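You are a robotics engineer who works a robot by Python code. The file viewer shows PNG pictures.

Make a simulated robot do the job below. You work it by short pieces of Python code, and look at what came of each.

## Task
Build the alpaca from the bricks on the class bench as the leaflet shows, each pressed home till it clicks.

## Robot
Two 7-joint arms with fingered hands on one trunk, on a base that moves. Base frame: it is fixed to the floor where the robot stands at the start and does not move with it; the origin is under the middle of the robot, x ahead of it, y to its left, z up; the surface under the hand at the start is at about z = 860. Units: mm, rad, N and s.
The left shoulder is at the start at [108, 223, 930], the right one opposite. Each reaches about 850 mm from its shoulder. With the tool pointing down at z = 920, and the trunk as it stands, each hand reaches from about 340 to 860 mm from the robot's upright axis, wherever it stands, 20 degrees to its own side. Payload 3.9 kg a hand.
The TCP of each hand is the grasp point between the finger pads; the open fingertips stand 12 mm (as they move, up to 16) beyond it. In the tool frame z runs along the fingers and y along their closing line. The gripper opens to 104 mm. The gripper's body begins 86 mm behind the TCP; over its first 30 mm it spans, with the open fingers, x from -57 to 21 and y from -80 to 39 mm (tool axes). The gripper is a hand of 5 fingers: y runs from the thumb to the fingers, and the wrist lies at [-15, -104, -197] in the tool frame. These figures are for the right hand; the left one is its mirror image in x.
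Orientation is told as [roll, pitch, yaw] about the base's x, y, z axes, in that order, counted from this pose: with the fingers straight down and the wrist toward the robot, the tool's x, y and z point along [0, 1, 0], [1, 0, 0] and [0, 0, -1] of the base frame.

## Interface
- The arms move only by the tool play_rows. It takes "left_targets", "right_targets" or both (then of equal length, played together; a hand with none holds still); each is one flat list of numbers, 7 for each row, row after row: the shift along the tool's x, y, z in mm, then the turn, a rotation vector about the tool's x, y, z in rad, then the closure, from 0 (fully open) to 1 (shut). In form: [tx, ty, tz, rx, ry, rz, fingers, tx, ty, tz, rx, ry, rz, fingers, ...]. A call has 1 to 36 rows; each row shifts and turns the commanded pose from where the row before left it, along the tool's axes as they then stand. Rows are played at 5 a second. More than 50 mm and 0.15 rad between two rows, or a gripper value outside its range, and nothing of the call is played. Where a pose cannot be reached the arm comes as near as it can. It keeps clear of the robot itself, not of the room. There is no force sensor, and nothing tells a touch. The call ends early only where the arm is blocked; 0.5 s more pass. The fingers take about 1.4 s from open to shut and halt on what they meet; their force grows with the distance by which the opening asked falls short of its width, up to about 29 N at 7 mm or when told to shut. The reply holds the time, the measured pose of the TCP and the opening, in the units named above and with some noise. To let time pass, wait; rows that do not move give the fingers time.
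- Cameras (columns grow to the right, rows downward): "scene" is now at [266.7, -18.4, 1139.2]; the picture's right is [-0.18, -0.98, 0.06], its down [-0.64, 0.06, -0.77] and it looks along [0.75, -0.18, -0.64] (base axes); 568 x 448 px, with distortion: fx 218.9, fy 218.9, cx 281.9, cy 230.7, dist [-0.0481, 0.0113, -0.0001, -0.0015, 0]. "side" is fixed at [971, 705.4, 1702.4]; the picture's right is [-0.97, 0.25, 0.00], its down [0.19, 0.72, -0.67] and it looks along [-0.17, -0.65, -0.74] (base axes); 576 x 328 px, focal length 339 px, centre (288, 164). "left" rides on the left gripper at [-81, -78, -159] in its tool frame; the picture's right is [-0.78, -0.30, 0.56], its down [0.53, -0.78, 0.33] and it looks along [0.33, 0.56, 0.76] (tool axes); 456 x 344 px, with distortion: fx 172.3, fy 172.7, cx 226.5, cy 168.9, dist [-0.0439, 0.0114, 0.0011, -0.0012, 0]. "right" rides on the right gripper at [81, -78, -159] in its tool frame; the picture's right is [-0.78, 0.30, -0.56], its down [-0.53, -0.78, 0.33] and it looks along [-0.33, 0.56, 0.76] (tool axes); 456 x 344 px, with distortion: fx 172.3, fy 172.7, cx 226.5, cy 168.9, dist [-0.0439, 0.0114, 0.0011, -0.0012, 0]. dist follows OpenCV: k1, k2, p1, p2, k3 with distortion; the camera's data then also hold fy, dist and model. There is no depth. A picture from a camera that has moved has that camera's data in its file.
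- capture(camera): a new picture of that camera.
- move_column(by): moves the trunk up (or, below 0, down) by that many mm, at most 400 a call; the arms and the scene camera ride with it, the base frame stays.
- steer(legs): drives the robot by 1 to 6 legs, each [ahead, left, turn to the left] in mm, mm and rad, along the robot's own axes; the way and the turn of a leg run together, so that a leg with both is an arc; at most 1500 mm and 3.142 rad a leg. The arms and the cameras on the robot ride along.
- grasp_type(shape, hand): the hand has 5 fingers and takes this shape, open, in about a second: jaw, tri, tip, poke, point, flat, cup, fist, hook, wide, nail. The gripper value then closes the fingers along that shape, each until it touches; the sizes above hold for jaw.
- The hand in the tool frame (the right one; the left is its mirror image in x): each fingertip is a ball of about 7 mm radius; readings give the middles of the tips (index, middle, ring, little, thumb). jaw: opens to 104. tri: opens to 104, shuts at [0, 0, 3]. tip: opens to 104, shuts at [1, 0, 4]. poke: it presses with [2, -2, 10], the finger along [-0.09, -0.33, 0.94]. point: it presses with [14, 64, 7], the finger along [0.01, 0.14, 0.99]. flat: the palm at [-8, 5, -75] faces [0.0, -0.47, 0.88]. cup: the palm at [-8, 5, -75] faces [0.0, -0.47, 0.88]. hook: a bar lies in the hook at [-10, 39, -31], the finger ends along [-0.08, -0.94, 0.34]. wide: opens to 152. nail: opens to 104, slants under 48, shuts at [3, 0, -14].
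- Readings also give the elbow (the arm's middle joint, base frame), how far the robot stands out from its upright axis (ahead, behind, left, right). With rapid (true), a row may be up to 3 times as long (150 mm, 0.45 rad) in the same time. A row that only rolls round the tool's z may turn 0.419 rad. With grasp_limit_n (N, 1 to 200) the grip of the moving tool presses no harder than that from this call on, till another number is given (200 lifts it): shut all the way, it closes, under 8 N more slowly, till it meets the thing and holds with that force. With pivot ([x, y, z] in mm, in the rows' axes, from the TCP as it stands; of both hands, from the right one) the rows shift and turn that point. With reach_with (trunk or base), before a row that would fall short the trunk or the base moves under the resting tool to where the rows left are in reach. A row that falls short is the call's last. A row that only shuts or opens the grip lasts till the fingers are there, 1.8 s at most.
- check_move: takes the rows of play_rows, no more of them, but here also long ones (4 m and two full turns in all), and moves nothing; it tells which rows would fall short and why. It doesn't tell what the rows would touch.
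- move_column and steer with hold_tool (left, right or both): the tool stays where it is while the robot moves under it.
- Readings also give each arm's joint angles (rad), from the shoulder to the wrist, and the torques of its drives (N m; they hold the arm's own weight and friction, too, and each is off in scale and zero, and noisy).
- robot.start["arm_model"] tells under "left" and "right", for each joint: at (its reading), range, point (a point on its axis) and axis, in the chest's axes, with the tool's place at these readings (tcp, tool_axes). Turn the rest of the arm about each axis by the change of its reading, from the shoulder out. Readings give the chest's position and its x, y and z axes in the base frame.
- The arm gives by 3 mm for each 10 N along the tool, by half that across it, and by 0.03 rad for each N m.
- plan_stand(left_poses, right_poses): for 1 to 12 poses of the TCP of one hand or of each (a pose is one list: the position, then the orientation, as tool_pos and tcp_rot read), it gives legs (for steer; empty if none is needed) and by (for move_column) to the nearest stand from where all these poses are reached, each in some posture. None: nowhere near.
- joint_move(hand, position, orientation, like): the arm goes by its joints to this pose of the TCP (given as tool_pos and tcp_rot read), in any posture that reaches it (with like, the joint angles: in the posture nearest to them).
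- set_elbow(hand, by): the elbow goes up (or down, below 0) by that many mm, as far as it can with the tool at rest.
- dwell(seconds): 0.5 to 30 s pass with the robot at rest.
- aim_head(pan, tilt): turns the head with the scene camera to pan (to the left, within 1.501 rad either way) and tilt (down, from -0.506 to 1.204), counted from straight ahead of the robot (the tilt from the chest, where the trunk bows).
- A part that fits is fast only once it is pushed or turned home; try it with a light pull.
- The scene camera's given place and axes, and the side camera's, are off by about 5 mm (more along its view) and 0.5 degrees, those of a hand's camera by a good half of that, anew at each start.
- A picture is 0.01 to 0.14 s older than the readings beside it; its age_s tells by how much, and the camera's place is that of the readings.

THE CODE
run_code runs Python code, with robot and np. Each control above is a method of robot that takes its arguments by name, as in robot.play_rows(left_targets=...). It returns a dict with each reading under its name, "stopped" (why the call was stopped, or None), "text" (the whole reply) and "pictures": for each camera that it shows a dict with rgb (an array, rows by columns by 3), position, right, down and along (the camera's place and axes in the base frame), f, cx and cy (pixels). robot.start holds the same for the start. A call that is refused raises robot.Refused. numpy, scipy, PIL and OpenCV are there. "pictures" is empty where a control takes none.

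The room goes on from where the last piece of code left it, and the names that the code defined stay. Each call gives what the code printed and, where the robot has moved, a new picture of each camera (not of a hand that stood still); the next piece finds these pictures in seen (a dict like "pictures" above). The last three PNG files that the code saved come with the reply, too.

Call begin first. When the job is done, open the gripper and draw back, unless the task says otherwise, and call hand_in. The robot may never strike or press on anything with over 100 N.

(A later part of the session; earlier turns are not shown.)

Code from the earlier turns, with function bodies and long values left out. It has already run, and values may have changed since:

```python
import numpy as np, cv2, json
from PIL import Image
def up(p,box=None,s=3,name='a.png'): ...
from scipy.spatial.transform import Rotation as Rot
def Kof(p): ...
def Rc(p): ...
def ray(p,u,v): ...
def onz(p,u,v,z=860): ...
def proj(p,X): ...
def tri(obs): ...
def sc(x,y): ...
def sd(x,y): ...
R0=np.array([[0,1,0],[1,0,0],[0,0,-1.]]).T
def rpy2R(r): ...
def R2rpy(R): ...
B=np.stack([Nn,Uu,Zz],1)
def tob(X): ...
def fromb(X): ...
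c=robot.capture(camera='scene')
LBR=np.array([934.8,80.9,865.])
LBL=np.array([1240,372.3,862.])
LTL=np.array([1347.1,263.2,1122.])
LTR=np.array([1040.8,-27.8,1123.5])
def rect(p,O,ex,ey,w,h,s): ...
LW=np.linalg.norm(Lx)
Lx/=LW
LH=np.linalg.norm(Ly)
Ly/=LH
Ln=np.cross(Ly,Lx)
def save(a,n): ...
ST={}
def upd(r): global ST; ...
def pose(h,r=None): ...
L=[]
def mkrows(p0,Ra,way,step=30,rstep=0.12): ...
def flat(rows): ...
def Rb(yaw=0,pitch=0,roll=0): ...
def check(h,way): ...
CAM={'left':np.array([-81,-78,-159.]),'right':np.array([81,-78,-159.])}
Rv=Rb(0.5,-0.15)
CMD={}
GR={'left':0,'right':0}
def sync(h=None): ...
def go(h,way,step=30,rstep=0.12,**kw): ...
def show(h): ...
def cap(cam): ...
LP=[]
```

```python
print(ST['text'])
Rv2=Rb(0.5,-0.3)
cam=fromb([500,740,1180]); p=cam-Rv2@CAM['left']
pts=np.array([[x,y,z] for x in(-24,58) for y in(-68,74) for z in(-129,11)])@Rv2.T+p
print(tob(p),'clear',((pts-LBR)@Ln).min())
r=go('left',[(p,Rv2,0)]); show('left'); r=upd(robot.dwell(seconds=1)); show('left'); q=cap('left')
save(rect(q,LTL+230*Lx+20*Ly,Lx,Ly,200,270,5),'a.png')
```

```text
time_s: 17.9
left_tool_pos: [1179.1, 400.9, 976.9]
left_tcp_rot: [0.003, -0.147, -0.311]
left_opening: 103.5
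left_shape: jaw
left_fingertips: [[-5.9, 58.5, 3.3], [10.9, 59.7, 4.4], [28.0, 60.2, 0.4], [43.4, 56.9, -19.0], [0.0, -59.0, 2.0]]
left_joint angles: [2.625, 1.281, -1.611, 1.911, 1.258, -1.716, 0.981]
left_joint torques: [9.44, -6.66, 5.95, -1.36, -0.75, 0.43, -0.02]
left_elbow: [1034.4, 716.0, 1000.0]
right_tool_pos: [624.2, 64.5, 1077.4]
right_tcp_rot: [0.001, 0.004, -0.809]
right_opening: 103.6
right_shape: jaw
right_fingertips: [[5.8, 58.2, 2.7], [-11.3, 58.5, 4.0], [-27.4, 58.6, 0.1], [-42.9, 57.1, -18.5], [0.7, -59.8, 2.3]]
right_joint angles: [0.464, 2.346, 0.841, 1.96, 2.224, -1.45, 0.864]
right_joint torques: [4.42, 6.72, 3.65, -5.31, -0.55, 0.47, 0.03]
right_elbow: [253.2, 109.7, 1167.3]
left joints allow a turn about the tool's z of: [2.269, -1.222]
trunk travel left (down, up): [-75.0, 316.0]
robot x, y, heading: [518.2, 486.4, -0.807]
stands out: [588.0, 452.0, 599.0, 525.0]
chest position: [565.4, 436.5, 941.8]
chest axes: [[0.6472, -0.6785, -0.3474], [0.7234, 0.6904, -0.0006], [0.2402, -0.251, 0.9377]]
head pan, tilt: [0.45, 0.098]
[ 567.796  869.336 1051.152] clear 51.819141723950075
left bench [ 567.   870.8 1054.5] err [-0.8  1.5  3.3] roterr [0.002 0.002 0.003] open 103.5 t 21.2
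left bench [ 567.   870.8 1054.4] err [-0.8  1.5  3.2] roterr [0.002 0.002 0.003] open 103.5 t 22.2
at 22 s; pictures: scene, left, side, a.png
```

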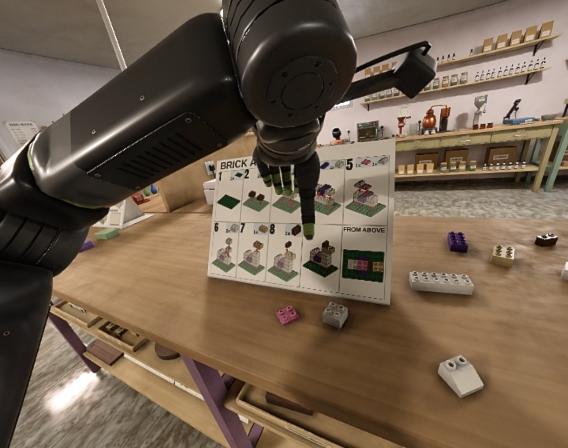

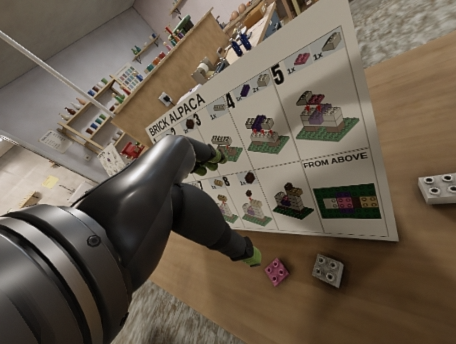

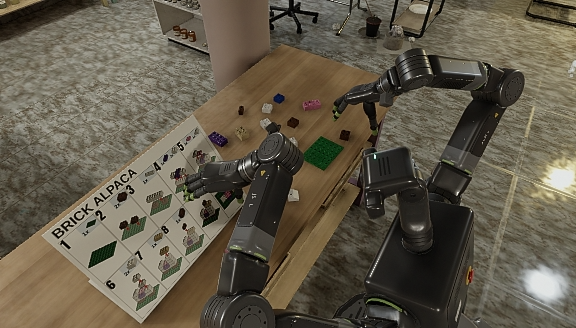

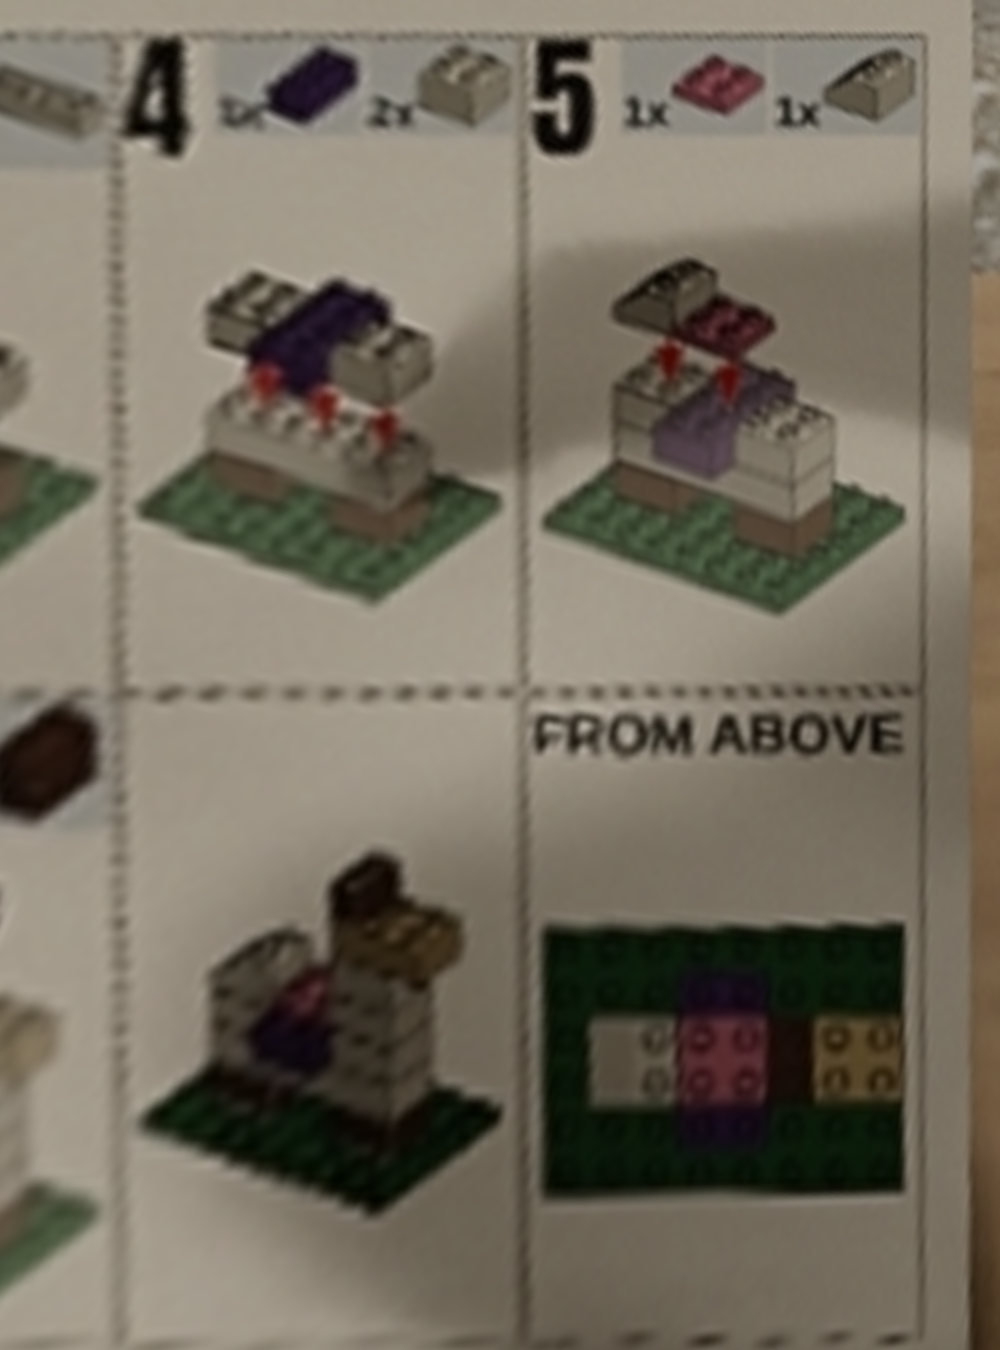

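```python
sync()
r=go('left',[(fromb([470,880,1070]),Rb(0),0)]); show('left')
r=upd(robot.steer(legs=[[0,-370,0]])); sync()
print(tob(list(ST['robot x, y, heading'][:2])+[0]),ST['robot x, y, heading'])
r=upd(robot.grasp_type(shape='tri',hand='left')); print(r['left_fingertips'],r['left_opening'])
r=upd(robot.aim_head(pan=0.25,tilt=0.45)); sync(); show('left'); show('right')
```

```text
left bench [ 469.7  878.  1066.6] err [-0.3 -2.  -3.4] roterr [-0.002 -0.003 -0.007] open 103.5 t 23.6
[  4.461 353.32    0.   ] [258.5, 240.9, -0.797]
[[-8.1, 58.3, 3.2], [9.1, 59.0, 3.4], [25.4, -6.7, -53.8], [36.9, -9.4, -56.1], [0.0, -59.0, 2.0]] 102.2
left bench [ 469.3  526.7 1067.4] err [0. 0. 0.] roterr [0. 0. 0.] open 102.2 t 28.5
right bench [ 388.   142.7 1076.8] err [0. 0. 0.] roterr [0. 0. 0.] open 103.6 t 28.5
at 28 s; pictures: scene, right, left, side
```

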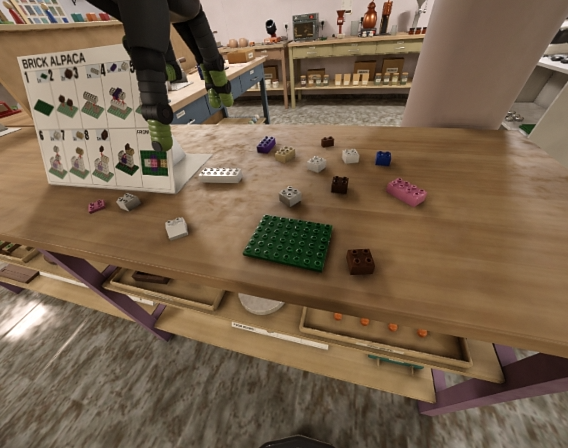

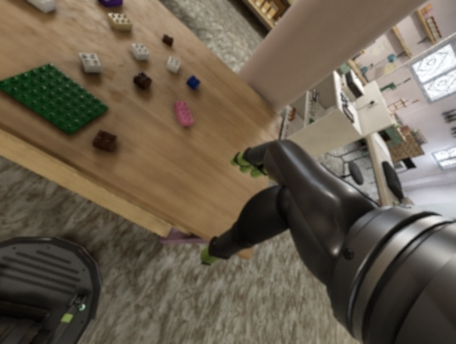

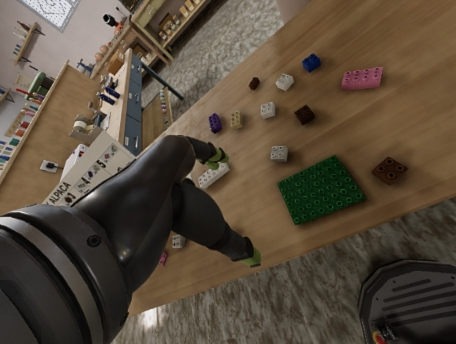

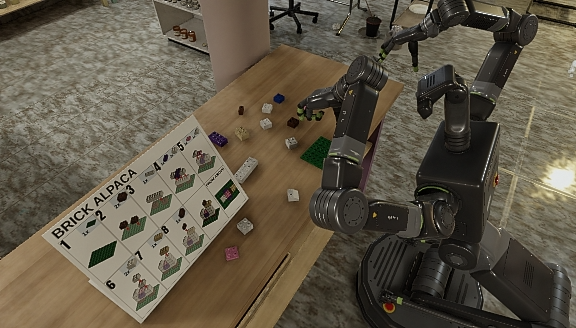

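```python
def snap(cams=('left',),d=0.5):
    r=upd(robot.dwell(seconds=d)); o={'st':{k:v for k,v in r.items() if k not in('pictures','text')}}
    for cn in cams: o[cn]=cap(cn)
    return o
r=go('left',[(fromb([500,500,930]),Rb(0),0.5)]); show('left')
s=snap(('left','scene')); show('left'); print(ST['left_joint angles'],ST['left_elbow'],ST['left_fingertips'],ST['left_opening'])
up(s['left'],(180,40,456,300),5,'a.png'); up(s['scene'],(200,160,420,300),6,'b.png')
CAL=[s]
```

```text
left bench [497.7 499.8 929.8] err [-2.3 -0.2 -0.2] roterr [ 0.003 -0.003 -0.003] open 48.7 t 29.9
left bench [497.7 500.  929.3] err [-2.3 -0.  -0.7] roterr [ 0.001 -0.002 -0.002] open 50.9 t 30.4
[2.421, 0.799, -1.429, 2.101, 1.497, -1.646, 1.281] [799.5, 321.0, 1049.0] [[-9.1, 33.2, 4.5], [9.1, 32.7, 4.1], [24.8, -7.0, -55.0], [36.2, -8.3, -61.9], [0.4, -33.7, 3.2]] 50.9
at 30 s; pictures: scene, left, side, a.png, b.png
```

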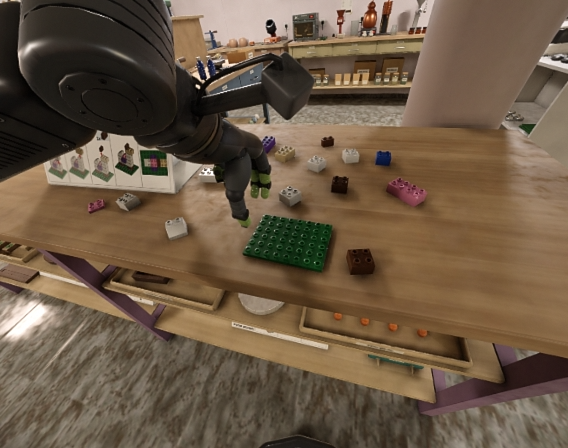

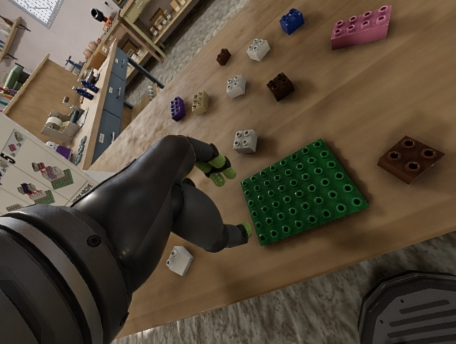

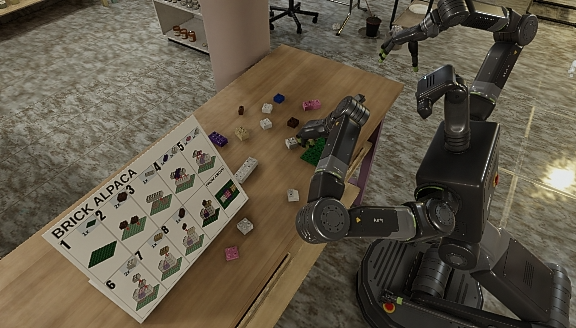

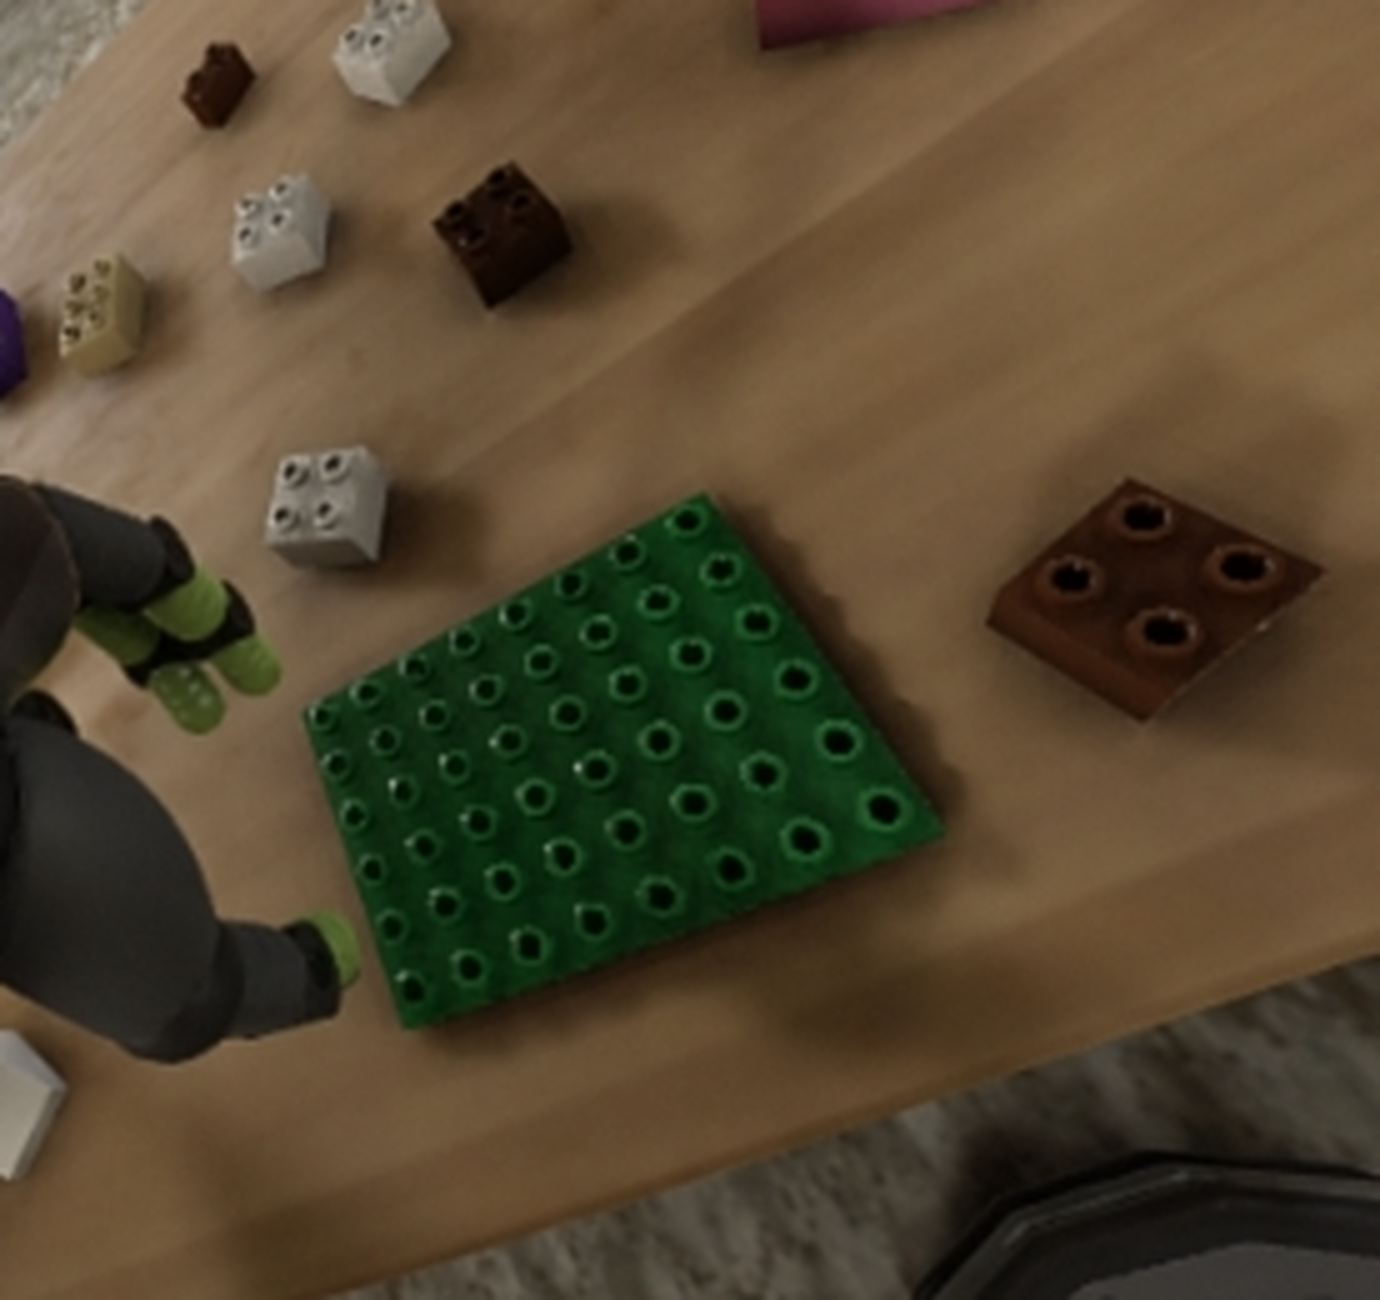

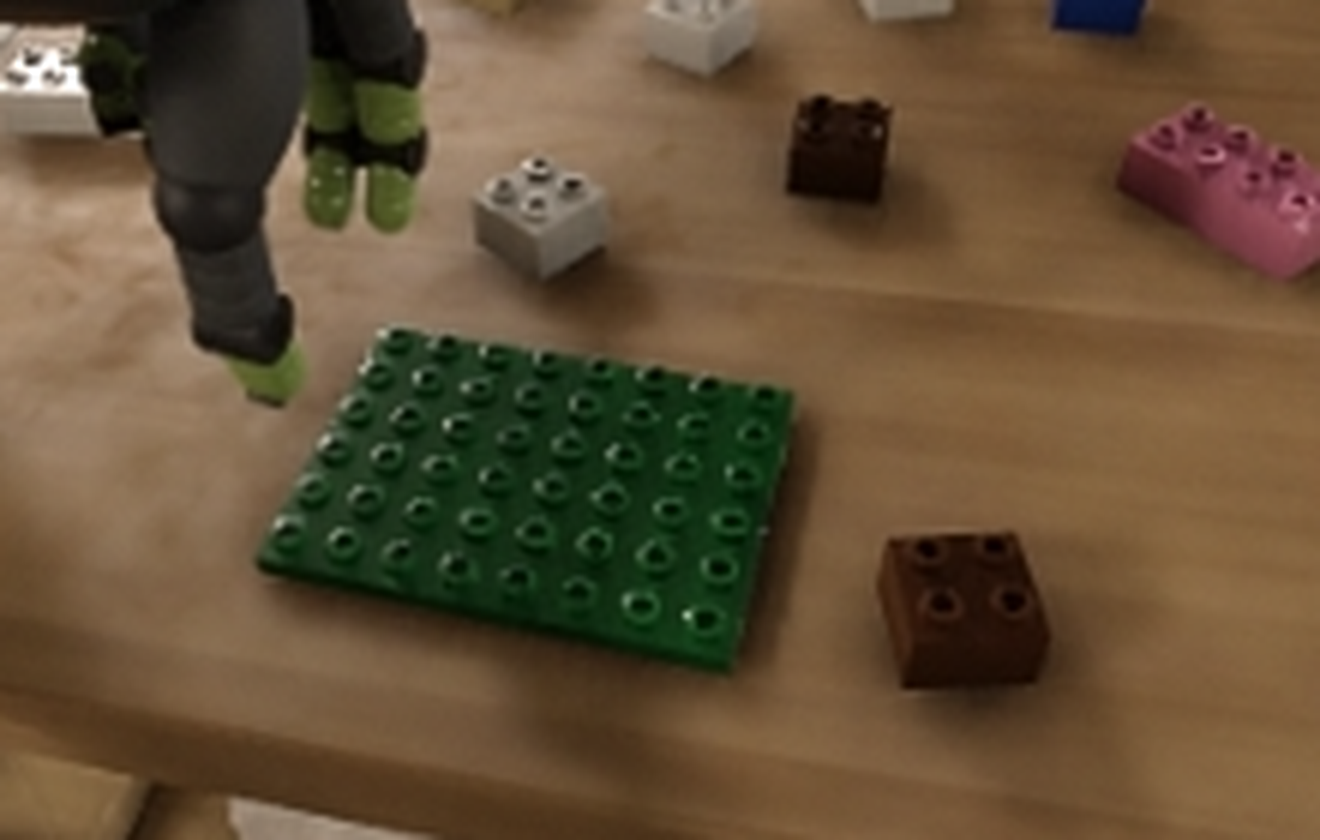

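```python
PC=np.array([487,443,868.])
views=[(0,0,0,[-50,40,65]),(0,0,0,[-70,-30,65]),(0.5,0,0,[-55,10,65]),(0.9,0,0,[-55,0,70]),(0.4,-0.3,0,[-55,10,90]),(0,-0.3,0.25,[-60,0,100]),(-0.5,0,0,[-55,0,70]),(-0.5,-0.2,-0.25,[-55,0,90]),(0,0,0,[-40,30,140]),(0,0,0,[-120,20,65]),(0,0,0,[-45,0,58])]
for yaw,pi,ro,off in views:
    R=Rb(yaw,pi,ro); p=fromb(PC)-R@np.array(off,float)
    pts=np.array([[x,y,z] for x in(-24,24) for y in(-50,50) for z in(11,)])@R.T+p
    sync('left'); t=check('left',[(p,R,0.5)])
    print(np.round(tob(p)),round(pts[:,2].min()),t.split('\n')[0])
    if 'every row' not in t or pts[:,2].min()<910: continue
    go('left',[(p,R,0.5)]); s=snap(('left',)); show('left'); CAL.append(s)
W=np.zeros((344*3,456*4,3),np.uint8)
for i,s in enumerate(CAL[:12]): W[i//4*344:i//4*344+344,i%4*456:i%4*456+456]=s['left']['rgb']
save(W,'a.png')
```

```text
[447. 493. 933.] 922 every row is in reach
left bench [447.6 494.1 933.6] err [0.6 1.1 0.6] roterr [-0.001  0.004  0.006] open 51.5 t 31.8
[517. 513. 933.] 922 every row is in reach
left bench [518.4 506.8 934.2] err [ 1.4 -6.2  1.2] roterr [-0.    -0.003 -0.002] open 51.5 t 33.6
[452. 486. 933.] 922 every row is in reach
left bench [451.5 490.7 932.4] err [-0.4  4.3 -0.6] roterr [-0.001 -0.003 -0.001] open 51.5 t 35.5
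[444. 477. 938.] 927 every row is in reach
left bench [444.3 477.7 938.6] err [0.4 0.5 0.6] roterr [-0.001 -0.001  0.   ] open 51.5 t 37.3
[432. 480. 951.] 926 every row is in reach
left bench [431.8 477.4 948.9] err [-0.5 -2.2 -2.1] roterr [ 0.001  0.006 -0.   ] open 51.5 t 39.3
[454. 476. 975.] 944 every row is in reach
left bench [455.7 476.9 977. ] err [1.7 0.5 2.3] roterr [ 0.002 -0.003  0.001] open 51.5 t 41.1
[513. 491. 938.] 927 every row is in reach
left bench [513.4 491.6 936.9] err [ 0.   0.3 -1.1] roterr [-0.008 -0.004 -0.002] open 51.5 t 43.4
[510. 516. 940.] 914 every row is in reach
left bench [509.5 517.3 940.4] err [-0.9  1.   0.3] roterr [0.005 0.002 0.002] open 51.5 t 44.9
[ 457.  483. 1008.] 997 every row is in reach
left bench [ 458.2  483.6 1007.5] err [ 1.2  0.6 -0.5] roterr [-0.003  0.001  0.003] open 51.5 t 47.2
[467. 563. 933.] 922 every row is in reach
left bench [465.6 561.8 932.3] err [-1.4 -1.2 -0.7] roterr [0.005 0.003 0.001] open 51.5 t 49.1
[487. 488. 926.] 915 every row is in reach
left bench [483.  488.4 928.2] err [-4.   0.4  2.2] roterr [-0.002  0.006 -0.008] open 51.5 t 50.6
at 51 s; pictures: scene, left, side, a.png
```

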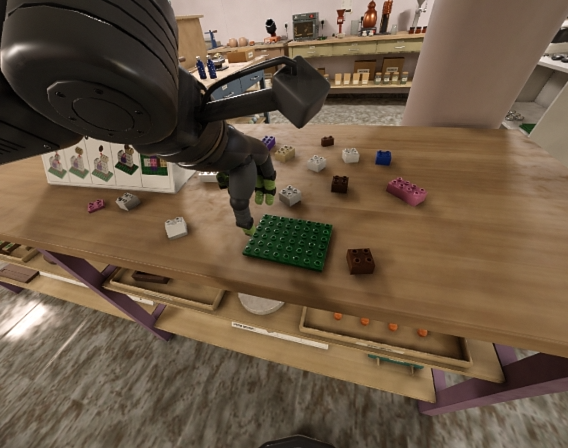

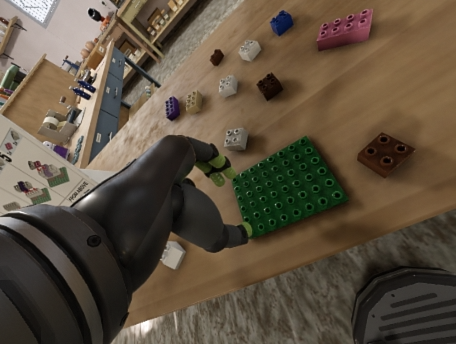

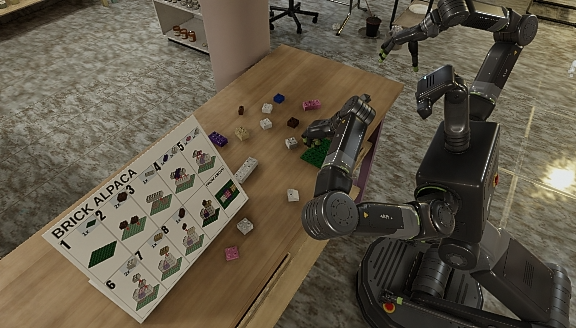

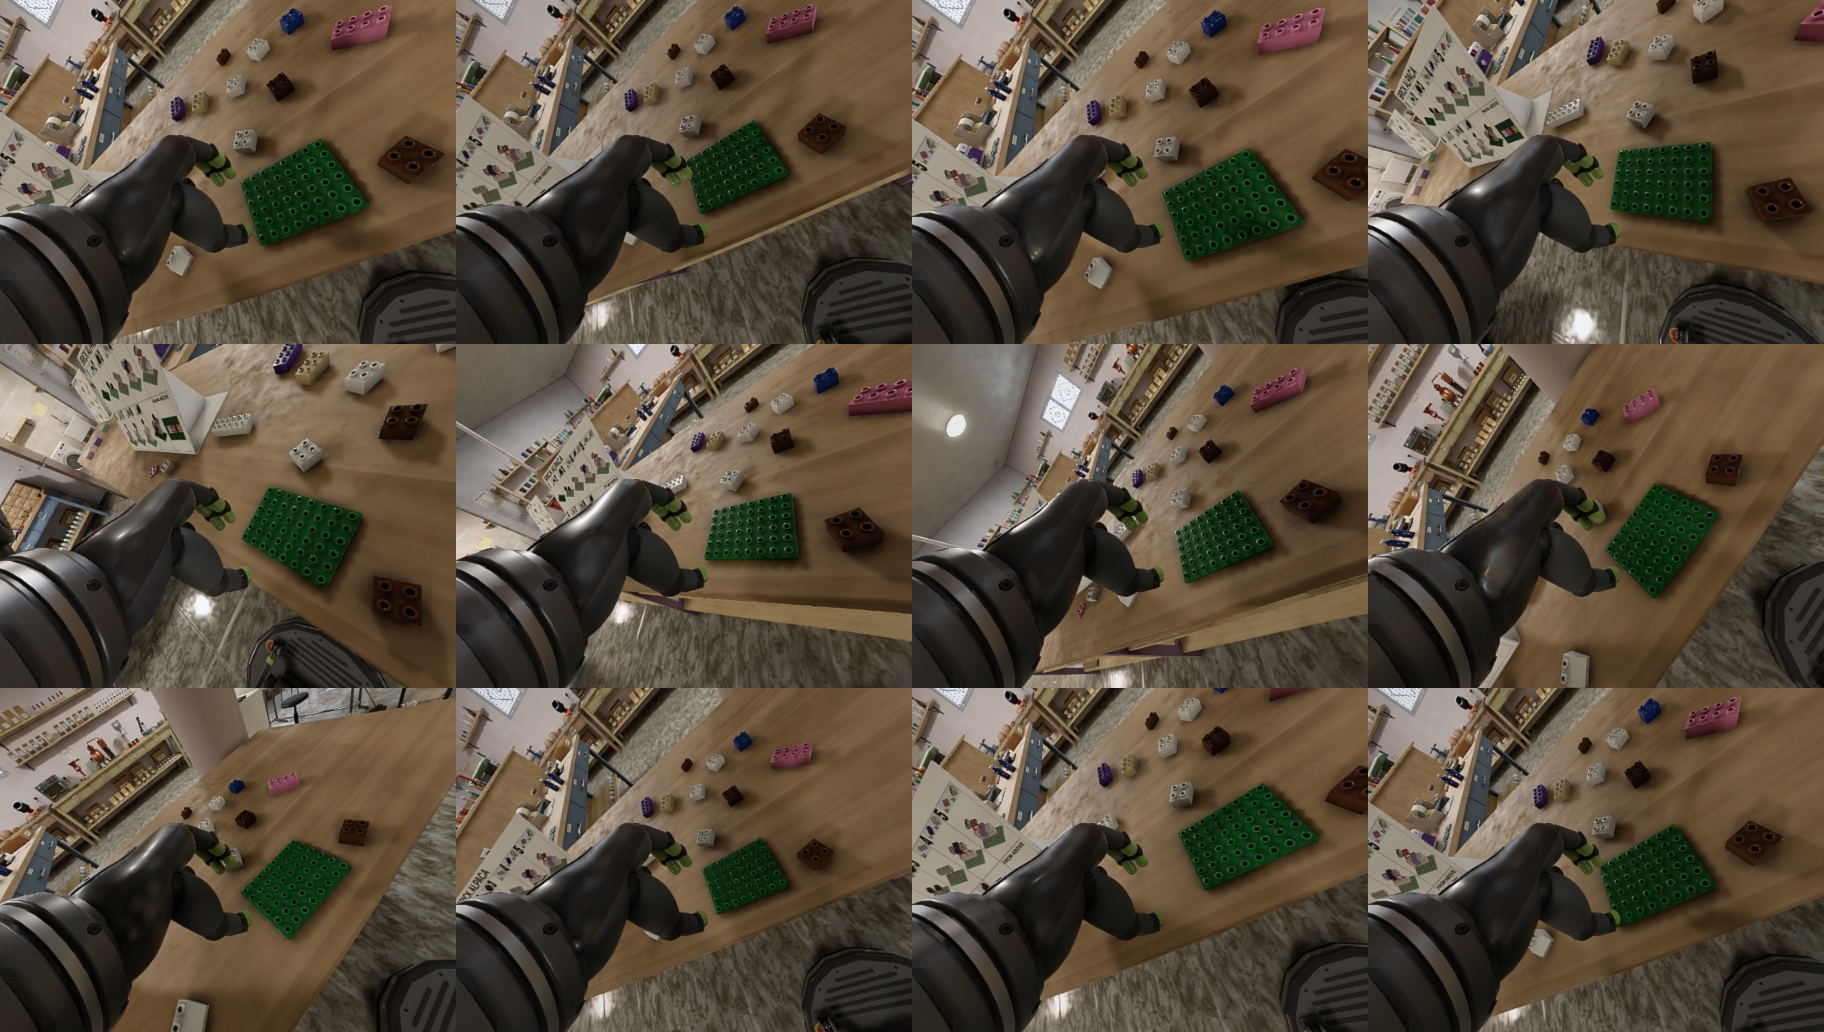

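```python
from scipy.optimize import least_squares
from scipy import ndimage as ndi
DEL={'left':np.zeros(6),'right':np.zeros(6),'scene':np.zeros(6),'side':np.zeros(6)}
def bcam(p,d=np.zeros(6)):
    q=dict(p); R=B.T@Rc(p); u_,_,v_=np.linalg.svd(R); R=u_@v_
    o=tob(p['position'])+R@d[:3]; R=R@Rot.from_rotvec(d[3:]).as_matrix()
    q['position']=o; q['right'],q['down'],q['along']=R.T; return q
def bpose(h,st=None):
    p,R=pose(h,st); return tob(p),B.T@R
for s in CAL[:12:2]:
    p,R=pose('left',s['st']); print((s['left']['position']-p)@R, (R.T@Rc(s['left']))[:,2])
def Rz(a): return Rot.from_rotvec([0,0,a]).as_matrix()
# plate frame: x across (6 studs, ~n), y along (8 studs, ~u)
GRID=np.array([[(i-2.5)*16,(j-3.5)*16,0] for i in range(6) for j in range(8)])
def holes(q,X,Rm=np.eye(3),srch=4,s=5,rin=2.7,rout=4.7):
    out=[]
    h=srch+rout+1; n=int(2*h*s)
    t=(np.arange(int(2*(rout+.3)*s)|1)-(int(2*(rout+.3)*s)|1)//2)/s; rr=np.hypot(*np.meshgrid(t,t))
    T=np.where(rr<rin,-1.,0)/ (rr<rin).sum()+np.where((rr>rin+.5)&(rr<rout),1.,0)/((rr>rin+.5)&(rr<rout)).sum()
    for x in X:
        O=x-h*Rm[:,0]-h*Rm[:,1]
        im=rect(q,O,Rm[:,0],Rm[:,1],2*h,2*h,s).astype(float).max(2)
        im=np.log(np.minimum(im,np.percentile(im,85))+12)
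        cr=ndi.correlate(im,T,mode='nearest'); m=int((rout+1)*s); sub=cr[m:-m,m:-m]
        iy,ix=np.unravel_index(sub.argmax(),sub.shape); iy+=m; ix+=m
        dx=.5*(cr[iy,ix-1]-cr[iy,ix+1])/(cr[iy,ix-1]-2*cr[iy,ix]+cr[iy,ix+1]-1e-9); dy=.5*(cr[iy-1,ix]-cr[iy+1,ix])/(cr[iy-1,ix]-2*cr[iy,ix]+cr[iy+1,ix]-1e-9)
        Y=O+Rm[:,0]*(ix+np.clip(dx,-1,1)+.5)/s+Rm[:,1]*(iy+np.clip(dy,-1,1)+.5)/s
        out.append(list(proj(q,Y)[0])+[cr[iy,ix]])
    return np.array(out)
q=bcam(CAL[0]['left'])
for uv in [(322,717),(688,520),(883,808),(413,988)]:
    print(onz(q,180+uv[0]/5-.4,40+uv[1]/5-.4,870))
```

```text
[ -81.668  -79.788 -159.242] [0.334 0.555 0.762]
[ -81.307  -78.586 -157.636] [0.336 0.554 0.762]
[ -81.742  -80.134 -158.618] [0.335 0.556 0.76 ]
[ -81.143  -77.452 -158.954] [0.333 0.555 0.762]
[ -81.186  -76.373 -159.022] [0.332 0.554 0.763]
[ -81.777  -77.342 -159.38 ] [0.335 0.555 0.761]
[537.433 495.56  870.   ]
[528.668 383.61  870.   ]
[448.68  390.082 870.   ]
[457.764 501.711 870.   ]
at 51 s; pictures: none, as the robot has not moved
```

```python
def rd(d=0.5): return upd(robot.dwell(seconds=d))
rd(); show('left')
r=go('left',[(fromb([487,500,940]),Rb(0),0.5)]); show('left')
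for i in range(8):
    rd(); show('left'); q=cap('left'); p,R=pose('left'); print('   ',(q['position']-p)@R, ST['chest position'],ST['left_joint angles'])
for i in range(5):
    p,R=CMD['left']; go('left',[(p+fromb([1,0,0]),R,0.5)]); show('left')
for i in range(5):
    p,R=CMD['left']; go('left',[(p+fromb([-1,0,0]),R,0.5)]); show('left')
```

```text
left bench [484.8 488.5 927.9] err [-2.2  0.5  1.9] roterr [-0.002  0.006 -0.008] open 51.5 t 51.1
left bench [484.8 501.2 939.9] err [-2.2  1.2 -0.1] roterr [-0.005  0.005 -0.007] open 51.5 t 51.8
left bench [484.8 501.1 939.8] err [-2.2  1.1 -0.2] roterr [-0.003  0.004 -0.007] open 51.5 t 52.3
    [ -81.729  -78.316 -160.244] [308.3, 188.4, 941.5] [2.573, 0.815, -1.55, 2.112, 1.588, -1.578, 1.285]
left bench [484.8 501.  939.8] err [-2.2  1.  -0.2] roterr [-0.003  0.004 -0.007] open 51.5 t 52.8
    [ -81.66   -78.389 -160.143] [308.3, 188.4, 941.5] [2.573, 0.813, -1.55, 2.112, 1.588, -1.578, 1.285]
left bench [484.8 501.  939.8] err [-2.2  1.  -0.2] roterr [-0.003  0.004 -0.007] open 51.5 t 53.3
    [ -81.66   -78.389 -160.143] [308.3, 188.4, 941.5] [2.573, 0.813, -1.55, 2.112, 1.588, -1.578, 1.285]
left bench [484.8 501.  939.7] err [-2.2  1.  -0.3] roterr [-0.003  0.004 -0.007] open 51.5 t 53.8
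    [ -81.587  -78.321 -160.244] [308.3, 188.4, 941.5] [2.573, 0.813, -1.55, 2.112, 1.588, -1.578, 1.285]
left bench [484.7 501.  939.8] err [-2.3  1.  -0.2] roterr [-0.003  0.004 -0.007] open 51.5 t 54.3
    [ -81.656  -78.247 -160.144] [308.3, 188.4, 941.5] [2.573, 0.813, -1.55, 2.112, 1.588, -1.578, 1.285]
left bench [484.7 501.  939.8] err [-2.3  1.  -0.2] roterr [-0.003  0.004 -0.007] open 51.5 t 54.8
    [ -81.656  -78.247 -160.144] [308.3, 188.4, 941.5] [2.573, 0.813, -1.55, 2.112, 1.588, -1.578, 1.285]
left bench [484.7 501.  939.7] err [-2.3  1.  -0.3] roterr [-0.003  0.004 -0.007] open 51.5 t 55.3
    [ -81.656  -78.248 -160.244] [308.3, 188.4, 941.5] [2.573, 0.813, -1.55, 2.112, 1.588, -1.578, 1.285]
left bench [484.8 501.  939.8] err [-2.2  1.  -0.2] roterr [-0.003  0.004 -0.007] open 51.5 t 55.8
    [ -81.587  -78.32  -160.144] [308.3, 188.4, 941.5] [2.573, 0.813, -1.55, 2.112, 1.588, -1.578, 1.285]
left bench [486.5 501.4 939.5] err [-1.5  1.4 -0.5] roterr [-0.003  0.004 -0.007] open 51.5 t 56.4
left bench [488.2 499.9 939.9] err [-0.8 -0.1 -0.1] roterr [-0.003  0.005 -0.007] open 51.5 t 57.0
left bench [488.4 500.7 940.5] err [-1.6  0.7  0.5] roterr [-0.003  0.004 -0.007] open 51.5 t 57.6
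left bench [490.2 499.3 941.5] err [-0.8 -0.7  1.5] roterr [-0.005  0.004 -0.007] open 51.5 t 58.2
left bench [491.8 499.2 940.9] err [-0.2 -0.8  0.9] roterr [-0.005  0.004 -0.007] open 51.5 t 58.7
left bench [490.9 500.8 941.5] err [-0.1  0.8  1.5] roterr [-0.003  0.004 -0.007] open 51.5 t 59.3
left bench [491.3 500.9 940.7] err [1.3 0.9 0.7] roterr [-0.003  0.004 -0.007] open 51.5 t 59.6
left bench [489.2 499.4 940.8] err [ 0.2 -0.6  0.8] roterr [-0.003  0.004 -0.007] open 51.5 t 60.3
left bench [487.7 500.3 941.8] err [-0.3  0.3  1.8] roterr [-0.003  0.004 -0.007] open 51.5 t 60.9
left bench [487.1 499.9 940.8] err [ 0.1 -0.1  0.8] roterr [-0.003  0.004 -0.007] open 51.5 t 61.4
at 61 s; pictures: scene, left, side
```

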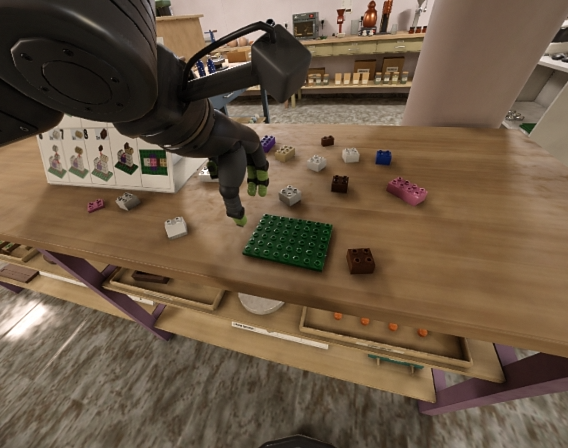

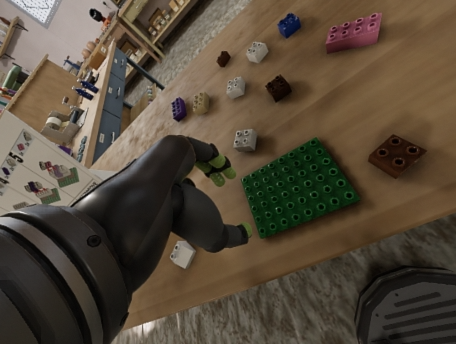

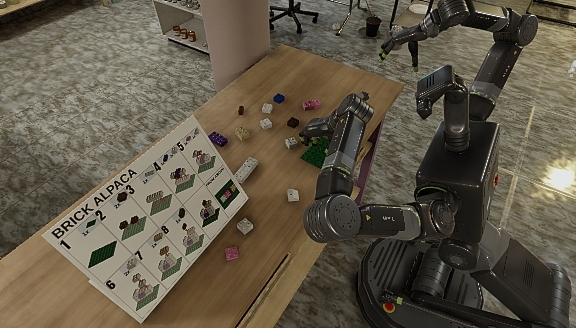

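```python
PL=np.array([493.1,442.7,870.,-0.08])
def plpts(PL): return GRID@Rz(PL[3]).T+PL[:3]
def green_ok(q,X):
    uv=proj(q,X); im=np.asarray(q['rgb']).astype(float); g=ndi.uniform_filter(((im[...,1]>1.5*im[...,0])&(im[...,1]>1.1*im[...,2])).astype(float),7)
    return ndi.map_coordinates(g,[uv[:,1],uv[:,0]],order=1)>0.6
def pnp(q,X,uv,w=None):
    f=lambda d:(proj(dcam(q,d),X)-uv).ravel()
    r=least_squares(f,np.zeros(6),loss='soft_l1',f_scale=0.3,x_scale=[1,1,1,.005,.005,.005]); return r.x,f(r.x).reshape(-1,2)
def dcam(q,d):
    q=dict(q);R=Rc(q); q['position']=q['position']+R@d[:3]; q['right'],q['down'],q['along']=(R@Rot.from_rotvec(d[3:]).as_matrix()).T; return q
OBS=[]
for s in CAL:
    q=bcam(s['left']); X=plpts(PL); ok=green_ok(q,X); q2=q
    for it,sr in enumerate((6,2.5)):
        H=holes(q2,X[ok],Rz(PL[3]),srch=sr); d,res=pnp(q,X[ok],H[:,:2]); q2=dcam(q,d)
    good=np.linalg.norm(res,axis=1)<0.8
    OBS.append((q,np.where(ok)[0][good],H[good,:2])); print(ok.sum(),good.sum(),d,res[good].std())
```

```text
48 48 [-0.96  -2.265  1.37  -0.008  0.007  0.004] 0.09698564891594948
47 47 [-0.316 -1.965  0.797 -0.009  0.01   0.005] 0.10762713821324131
48 48 [-0.857 -2.196  0.448 -0.008  0.007  0.005] 0.09398847225610155
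48 48 [ 0.016  1.979  1.987 -0.004  0.005  0.003] 0.09508201205072297
48 48 [-2.026  2.541  1.128 -0.004  0.009  0.003] 0.07616264678582757
45 45 [ 2.047  0.445  0.35  -0.006  0.003  0.006] 0.10589631760365205
43 43 [ 0.795  0.191 -0.37  -0.002  0.003  0.003] 0.10402704317217826
48 48 [-0.617 -2.661  2.105 -0.008  0.01   0.004] 0.10868758396051498
48 48 [-2.149 -0.25   3.274 -0.006  0.009  0.002] 0.08491126880346724
48 48 [ 1.526 -5.053  0.726 -0.018  0.001  0.012] 0.15449104204527508
48 48 [-0.86  -1.236  0.411 -0.008  0.01   0.004] 0.07942961248732389
47 47 [ 1.041 -0.65   1.15  -0.008  0.004  0.004] 0.09763881082031382
at 61 s; pictures: none, as the robot has not moved
```

```python
RCT={'left':None}
Rl=np.mean([pose('left',s['st'])[1].T@Rc(s['left']) for s in CAL],0); u_,_,v_=np.linalg.svd(Rl); RCT['left']=u_@v_
PCT={'left':np.mean([(s['left']['position']-pose('left',s['st'])[0])@pose('left',s['st'])[1] for s in CAL],0)}
print(PCT,RCT)
def camfromtool(h,pic,p,R):
    q=dict(pic); q['position']=p+R@PCT[h]; q['right'],q['down'],q['along']=(R@RCT[h]).T; return q
def BA(qs,sp=0.7,sr=0.002,freepitch=True):
    n=len(qs)
    def f(x):
        out=[]; X=(GRID*(x[10] if freepitch else 1))@Rz(x[9]).T+x[6:9]
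        for i,(q,(_,idx,uv)) in enumerate(zip(qs,OBS)):
            e=x[11+6*i:17+6*i]
            out.append((proj(dcam(dcam(q,e),x[:6]),X[idx])-uv).ravel()/0.2); out.append(e/np.array([sp]*3+[sr]*3))
        out.append(x[:6]/np.array([3,3,3,.006,.006,.006])); out.append([(x[10]-1)/.05])
        return np.concatenate(out)
    x0=np.r_[np.zeros(6),PL,1,np.zeros(6*n)]
    r=least_squares(f,x0,x_scale='jac'); cov=np.linalg.inv(r.jac.T@r.jac)
    print('cost',r.cost,'\n x',r.x[:11],'\n sd',np.sqrt(np.diag(cov))[:11]); E=r.x[11:].reshape(-1,6); print(' e std',E.std(0)*[1,1,1,1000,1000,1000]); return r.x
xa=BA([o[0] for o in OBS])
xb=BA([camfromtool('left',s['left'],*bpose('left',s['st'])) for s in CAL])
xc=BA([o[0] for o in OBS],0.2,0.001)
print(xa[11:].reshape(-1,6)*[1,1,1,1000,1000,1000])
```

```text
{'left': array([ -81.452,  -78.018, -159.579])} {'left': array([[-0.776,  0.535,  0.334],
       [-0.296, -0.777,  0.556],
       [ 0.557,  0.332,  0.761]])}
cost 171.38406189162268 
 x [ -3.902  -0.936   0.945  -0.007   0.006   0.004 493.761 445.638 873.014  -0.079   0.997] 
 sd [1.085 0.878 1.561 0.002 0.002 0.003 0.625 0.597 1.371 0.004 0.006]
 e std [0.56  0.43  0.596 0.649 0.93  0.597]
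cost 172.05499670013344 
 x [ -4.443   0.614   0.515  -0.008   0.005   0.002 493.497 447.355 870.526  -0.076   1.008] 
 sd [1.087 0.88  1.564 0.002 0.002 0.003 0.626 0.598 1.373 0.004 0.006]
 e std [0.401 0.44  0.641 0.754 0.94  1.156]
cost 239.27491680967012 
 x [ -4.864  -1.085   0.843  -0.005   0.009   0.006 494.121 445.677 873.184  -0.083   0.998] 
 sd [0.55  0.426 0.759 0.002 0.001 0.002 0.244 0.231 0.576 0.003 0.003]
 e std [0.271 0.225 0.311 1.12  1.572 0.59 ]
[[-0.608 -0.694 -0.007  0.294 -1.078 -0.795]
 [ 0.343 -0.424 -0.405  0.186  1.38   0.226]
 [-0.602 -0.626 -0.922  0.596 -0.15   0.072]
 [-0.064  0.781  1.213 -0.695 -0.741  0.35 ]
 [-0.574  0.38   0.302 -0.006 -0.344  0.405]
 [ 1.223 -0.08   0.628  0.265  0.752  0.631]
 [ 0.113  0.258  0.213  1.179 -0.834 -0.071]
 [ 0.471 -0.147 -0.156 -0.234  1.468 -0.508]
 [-0.739  0.361  0.403 -0.382 -0.583 -0.173]
 [-0.097 -0.177 -0.157 -0.677 -0.811  1.325]
 [-0.195 -0.072 -1.017  0.109  1.493 -0.147]
 [ 0.512  0.389 -0.048 -1.421  0.127 -0.919]]
at 61 s; pictures: none, as the robot has not moved
```

```python
def avgcam(a,b):
    q=dict(a); q['position']=(a['position']+b['position'])/2
    Ra,Rb_=Rc(a),Rc(b); R=Ra@Rot.from_rotvec(Rot.from_matrix(Ra.T@Rb_).as_rotvec()/2).as_matrix(); q['right'],q['down'],q['along']=R.T; return q
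def rawcam(s,h):
    if h in PCT: return avgcam(bcam(s[h]),camfromtool(h,s[h],*bpose(h,s['st'])))
    return bcam(s[h])
x=BA([rawcam(s,'left') for s in CAL],0.5,0.0015,False)
DEL['left']=x[:6].copy(); PL=x[6:10].copy()
def cam(s,h): return dcam(rawcam(s,h),DEL[h])
QS=[dcam(dcam(rawcam(s,'left'),x[11+6*i:17+6*i]),x[:6]) for i,s in enumerate(CAL)]
def top(q,n0,n1,u0,u1,z,s=3):
    return rect(q,np.array([n1,u1,z],float),np.array([0,-1.,0]),np.array([-1.,0,0]),u1-u0,n1-n0,s)
def grid(im,n0,n1,u0,u1,s,st=50):
    im=im.copy()
    for n in range(int(np.ceil(n0/st))*st,int(n1),st):
        y=int((n1-n)*s); cv2.line(im,(0,y),(12,y),(255,255,0),1); cv2.putText(im,str(n),(14,y+4),0,.45,(255,255,0),1)
    for u in range(int(np.ceil(u0/st))*st,int(u1),st):
        xx=int((u1-u)*s); cv2.line(im,(xx,0),(xx,12),(255,255,0),1); cv2.putText(im,str(u),(xx-14,26),0,.45,(255,255,0),1)
    return im
save(grid(top(QS[3],400,850,230,730,888,2.5),400,850,230,730,2.5),'a.png')
```

```text
cost 169.8273308361571 
 x [ -4.13   -0.102   1.341  -0.007   0.006   0.003 493.713 446.483 871.838  -0.079   1.   ] 
 sd [0.791 0.695 0.794 0.002 0.002 0.003 0.462 0.443 1.052 0.004 0.05 ]
 e std [0.27  0.262 0.399 0.42  0.631 0.673]
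at 61 s; pictures: a.png
```

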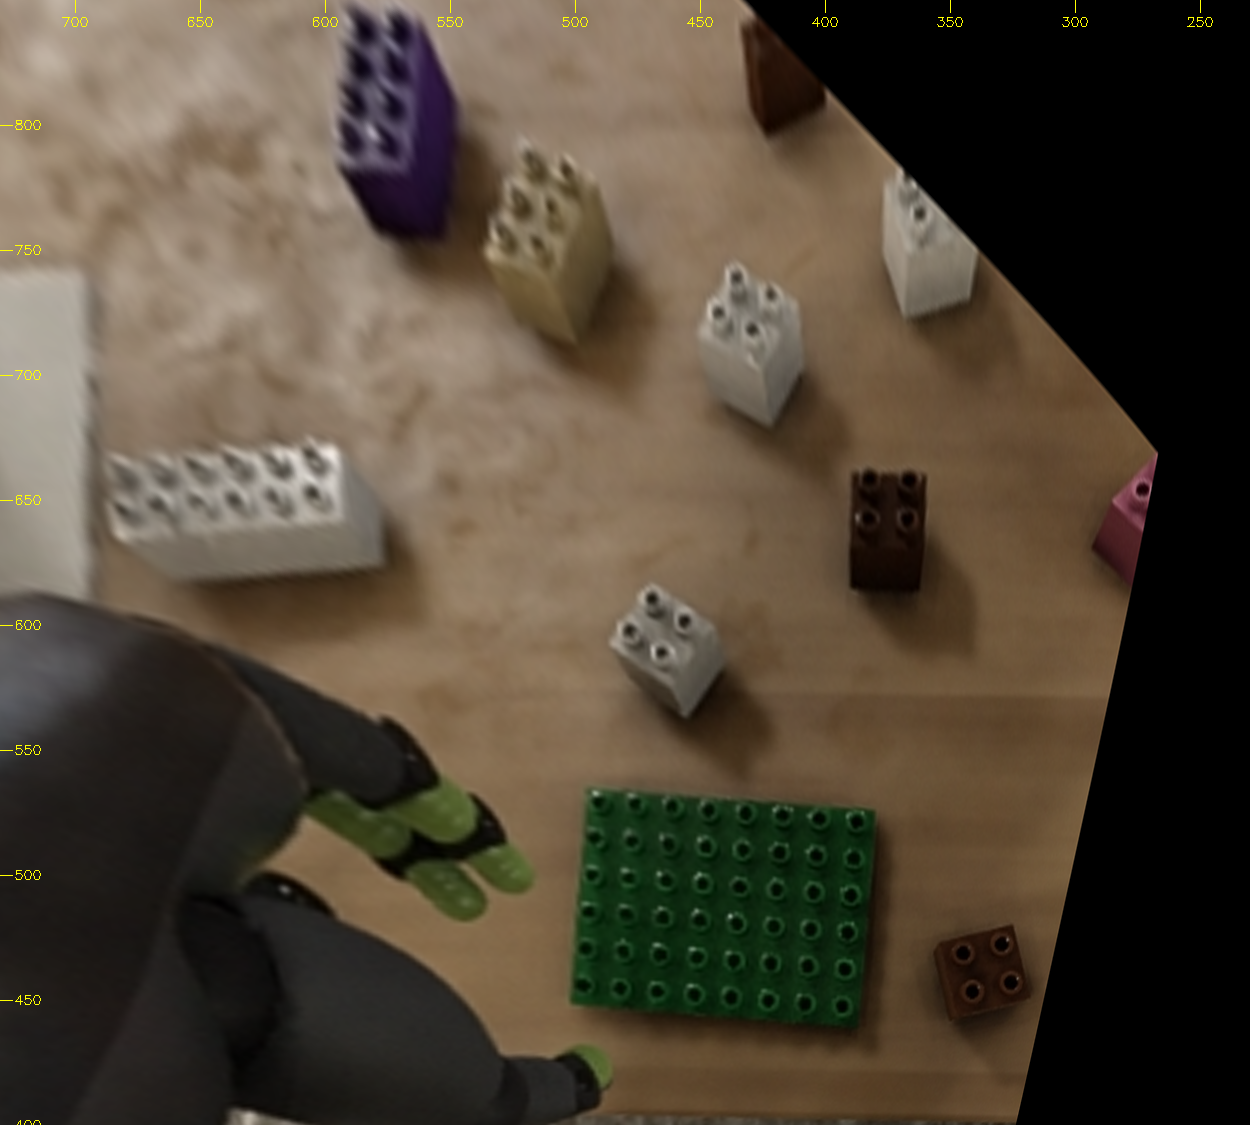

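```python
def studs(nx,ny): return np.array([[(i-(nx-1)/2)*16,(j-(ny-1)/2)*16,0] for i in range(nx) for j in range(ny)])
def fitholes(qs,G,x0,freez=True,sr=(4,2),verbose=True,thr=0.25):
    x=np.array(x0,float)
    for srch in sr:
        X=G@Rz(x[3]).T+x[:3]; ob=[]
        for q in qs:
            uv=proj(q,X); hh,ww=q['rgb'].shape[:2]
            ok=(uv[:,0]>6)&(uv[:,0]<ww-6)&(uv[:,1]>6)&(uv[:,1]<hh-6)
            if not ok.any(): continue
            H=holes(q,X[ok],Rz(x[3]),srch=srch); g=H[:,2]>thr
            if g.any(): ob.append((q,G[ok][g],H[g,:2]))
        z0=x[2]
        f=lambda y:np.concatenate([(proj(q,g@Rz(y[3]).T+y[:3])-uv).ravel() for q,g,uv in ob]+[[0 if freez else (y[2]-z0)*100]])
        r=least_squares(f,x,loss='cauchy',f_scale=0.3,x_scale=[1,1,1,.05]); x=r.x
    if verbose: print('fit',x,'n',len(r.fun)//2,'med res',np.median(np.abs(r.fun)).round(2))
    return x
b1=fitholes(QS,studs(2,2),[462,335,888,0.22])
w1=fitholes(QS,studs(2,2),[600,467,888,1.0])
b2=fitholes(QS,studs(2,2),[650,375,888,0.0])
def boxedges(nx,ny,h,gap=0.1):
    a,b=nx*8-gap,ny*8-gap; C=[(-a,-b),(a,-b),(a,b),(-a,b)]; E=[]
    for i in range(4):
        p,q_=C[i],C[(i+1)%4]
        E+=[((*p,0),(*q_,0)),((*p,-h),(*q_,-h)),((*p,0),(*p,-h))]
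    return np.array(E,float)
def overlay(q,items,ctr=None,half=40,s=8,gain=1.0):
    # items: (nx,ny,h,pos(stud top centre),R)
    if ctr is None: ctr=proj(q,items[0][3]-[0,0,10])[0]
    x0,y0=int(ctr[0]-half),int(ctr[1]-half)
    im=np.asarray(Image.fromarray(q['rgb']).crop((x0,y0,x0+2*half,y0+2*half)).resize((2*half*s,)*2,Image.BICUBIC)).astype(float)
    im=(255*np.clip(im/255,0,1)**(1/gain)).astype(np.uint8).copy()
    T=lambda X:np.round(((proj(q,X)-[x0,y0]+.5)*s-.5)*16).astype(np.int32)
    for it in items:
        nx,ny,h,pos,R=it[:5]; col=it[5] if len(it)>5 else (0,255,255)
        cl=(q['position']-pos)@R
        a,b=nx*8,ny*8
        vis=lambda m:(m[2]>-1e-6 and cl[2]>-SH) or any(abs(abs(m[k])-e)<.2 and cl[k]*np.sign(m[k])>e for k,e in((0,a),(1,b)))
        for e in boxedges(nx,ny,h):
            if not vis(e.mean(0)): continue
            for t0,t1 in((0,.15),(.42,.58),(.85,1)):
                cv2.polylines(im,[T((e[0]+np.array([[t0],[t1]])*(e[1]-e[0])-[0,0,SH])@R.T+pos)],False,col,1,cv2.LINE_AA,4)
        for g in studs(nx,ny):
            cv2.circle(im,tuple(int(v) for v in T(g@R.T+pos)[0]),24,col,-1,cv2.LINE_AA,4)
    return im
SH=4.5
its=[(6,8,5,PL[:3],Rz(PL[3])),(2,2,19.2,b1[:3],Rz(b1[3]))]
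sS=CAL[0]; qs=cam(sS,'scene'); H=holes(qs,plpts(PL),Rz(PL[3]),srch=7); d,res=pnp(qs,plpts(PL),H[:,:2]); print(d,np.median(abs(res)))
save(np.hstack([overlay(QS[6],its,half=55,s=7,gain=1.4),overlay(QS[6],its[::-1],half=35,s=11,gain=1.4)]),'a.png')
save(overlay(dcam(qs,d),its,half=90,s=7,gain=1.4),'b.png')
```

```text
fit [463.443 334.616 885.057   0.234] n 44 med res 0.1
fit [602.471 468.403 884.72    0.962] n 40 med res 0.09
fit [655.203 374.232 883.463  -0.037] n 44 med res 0.11
[ 0.725  0.548 -7.681 -0.002 -0.001  0.004] 0.11805308070941578
at 61 s; pictures: a.png, b.png
```

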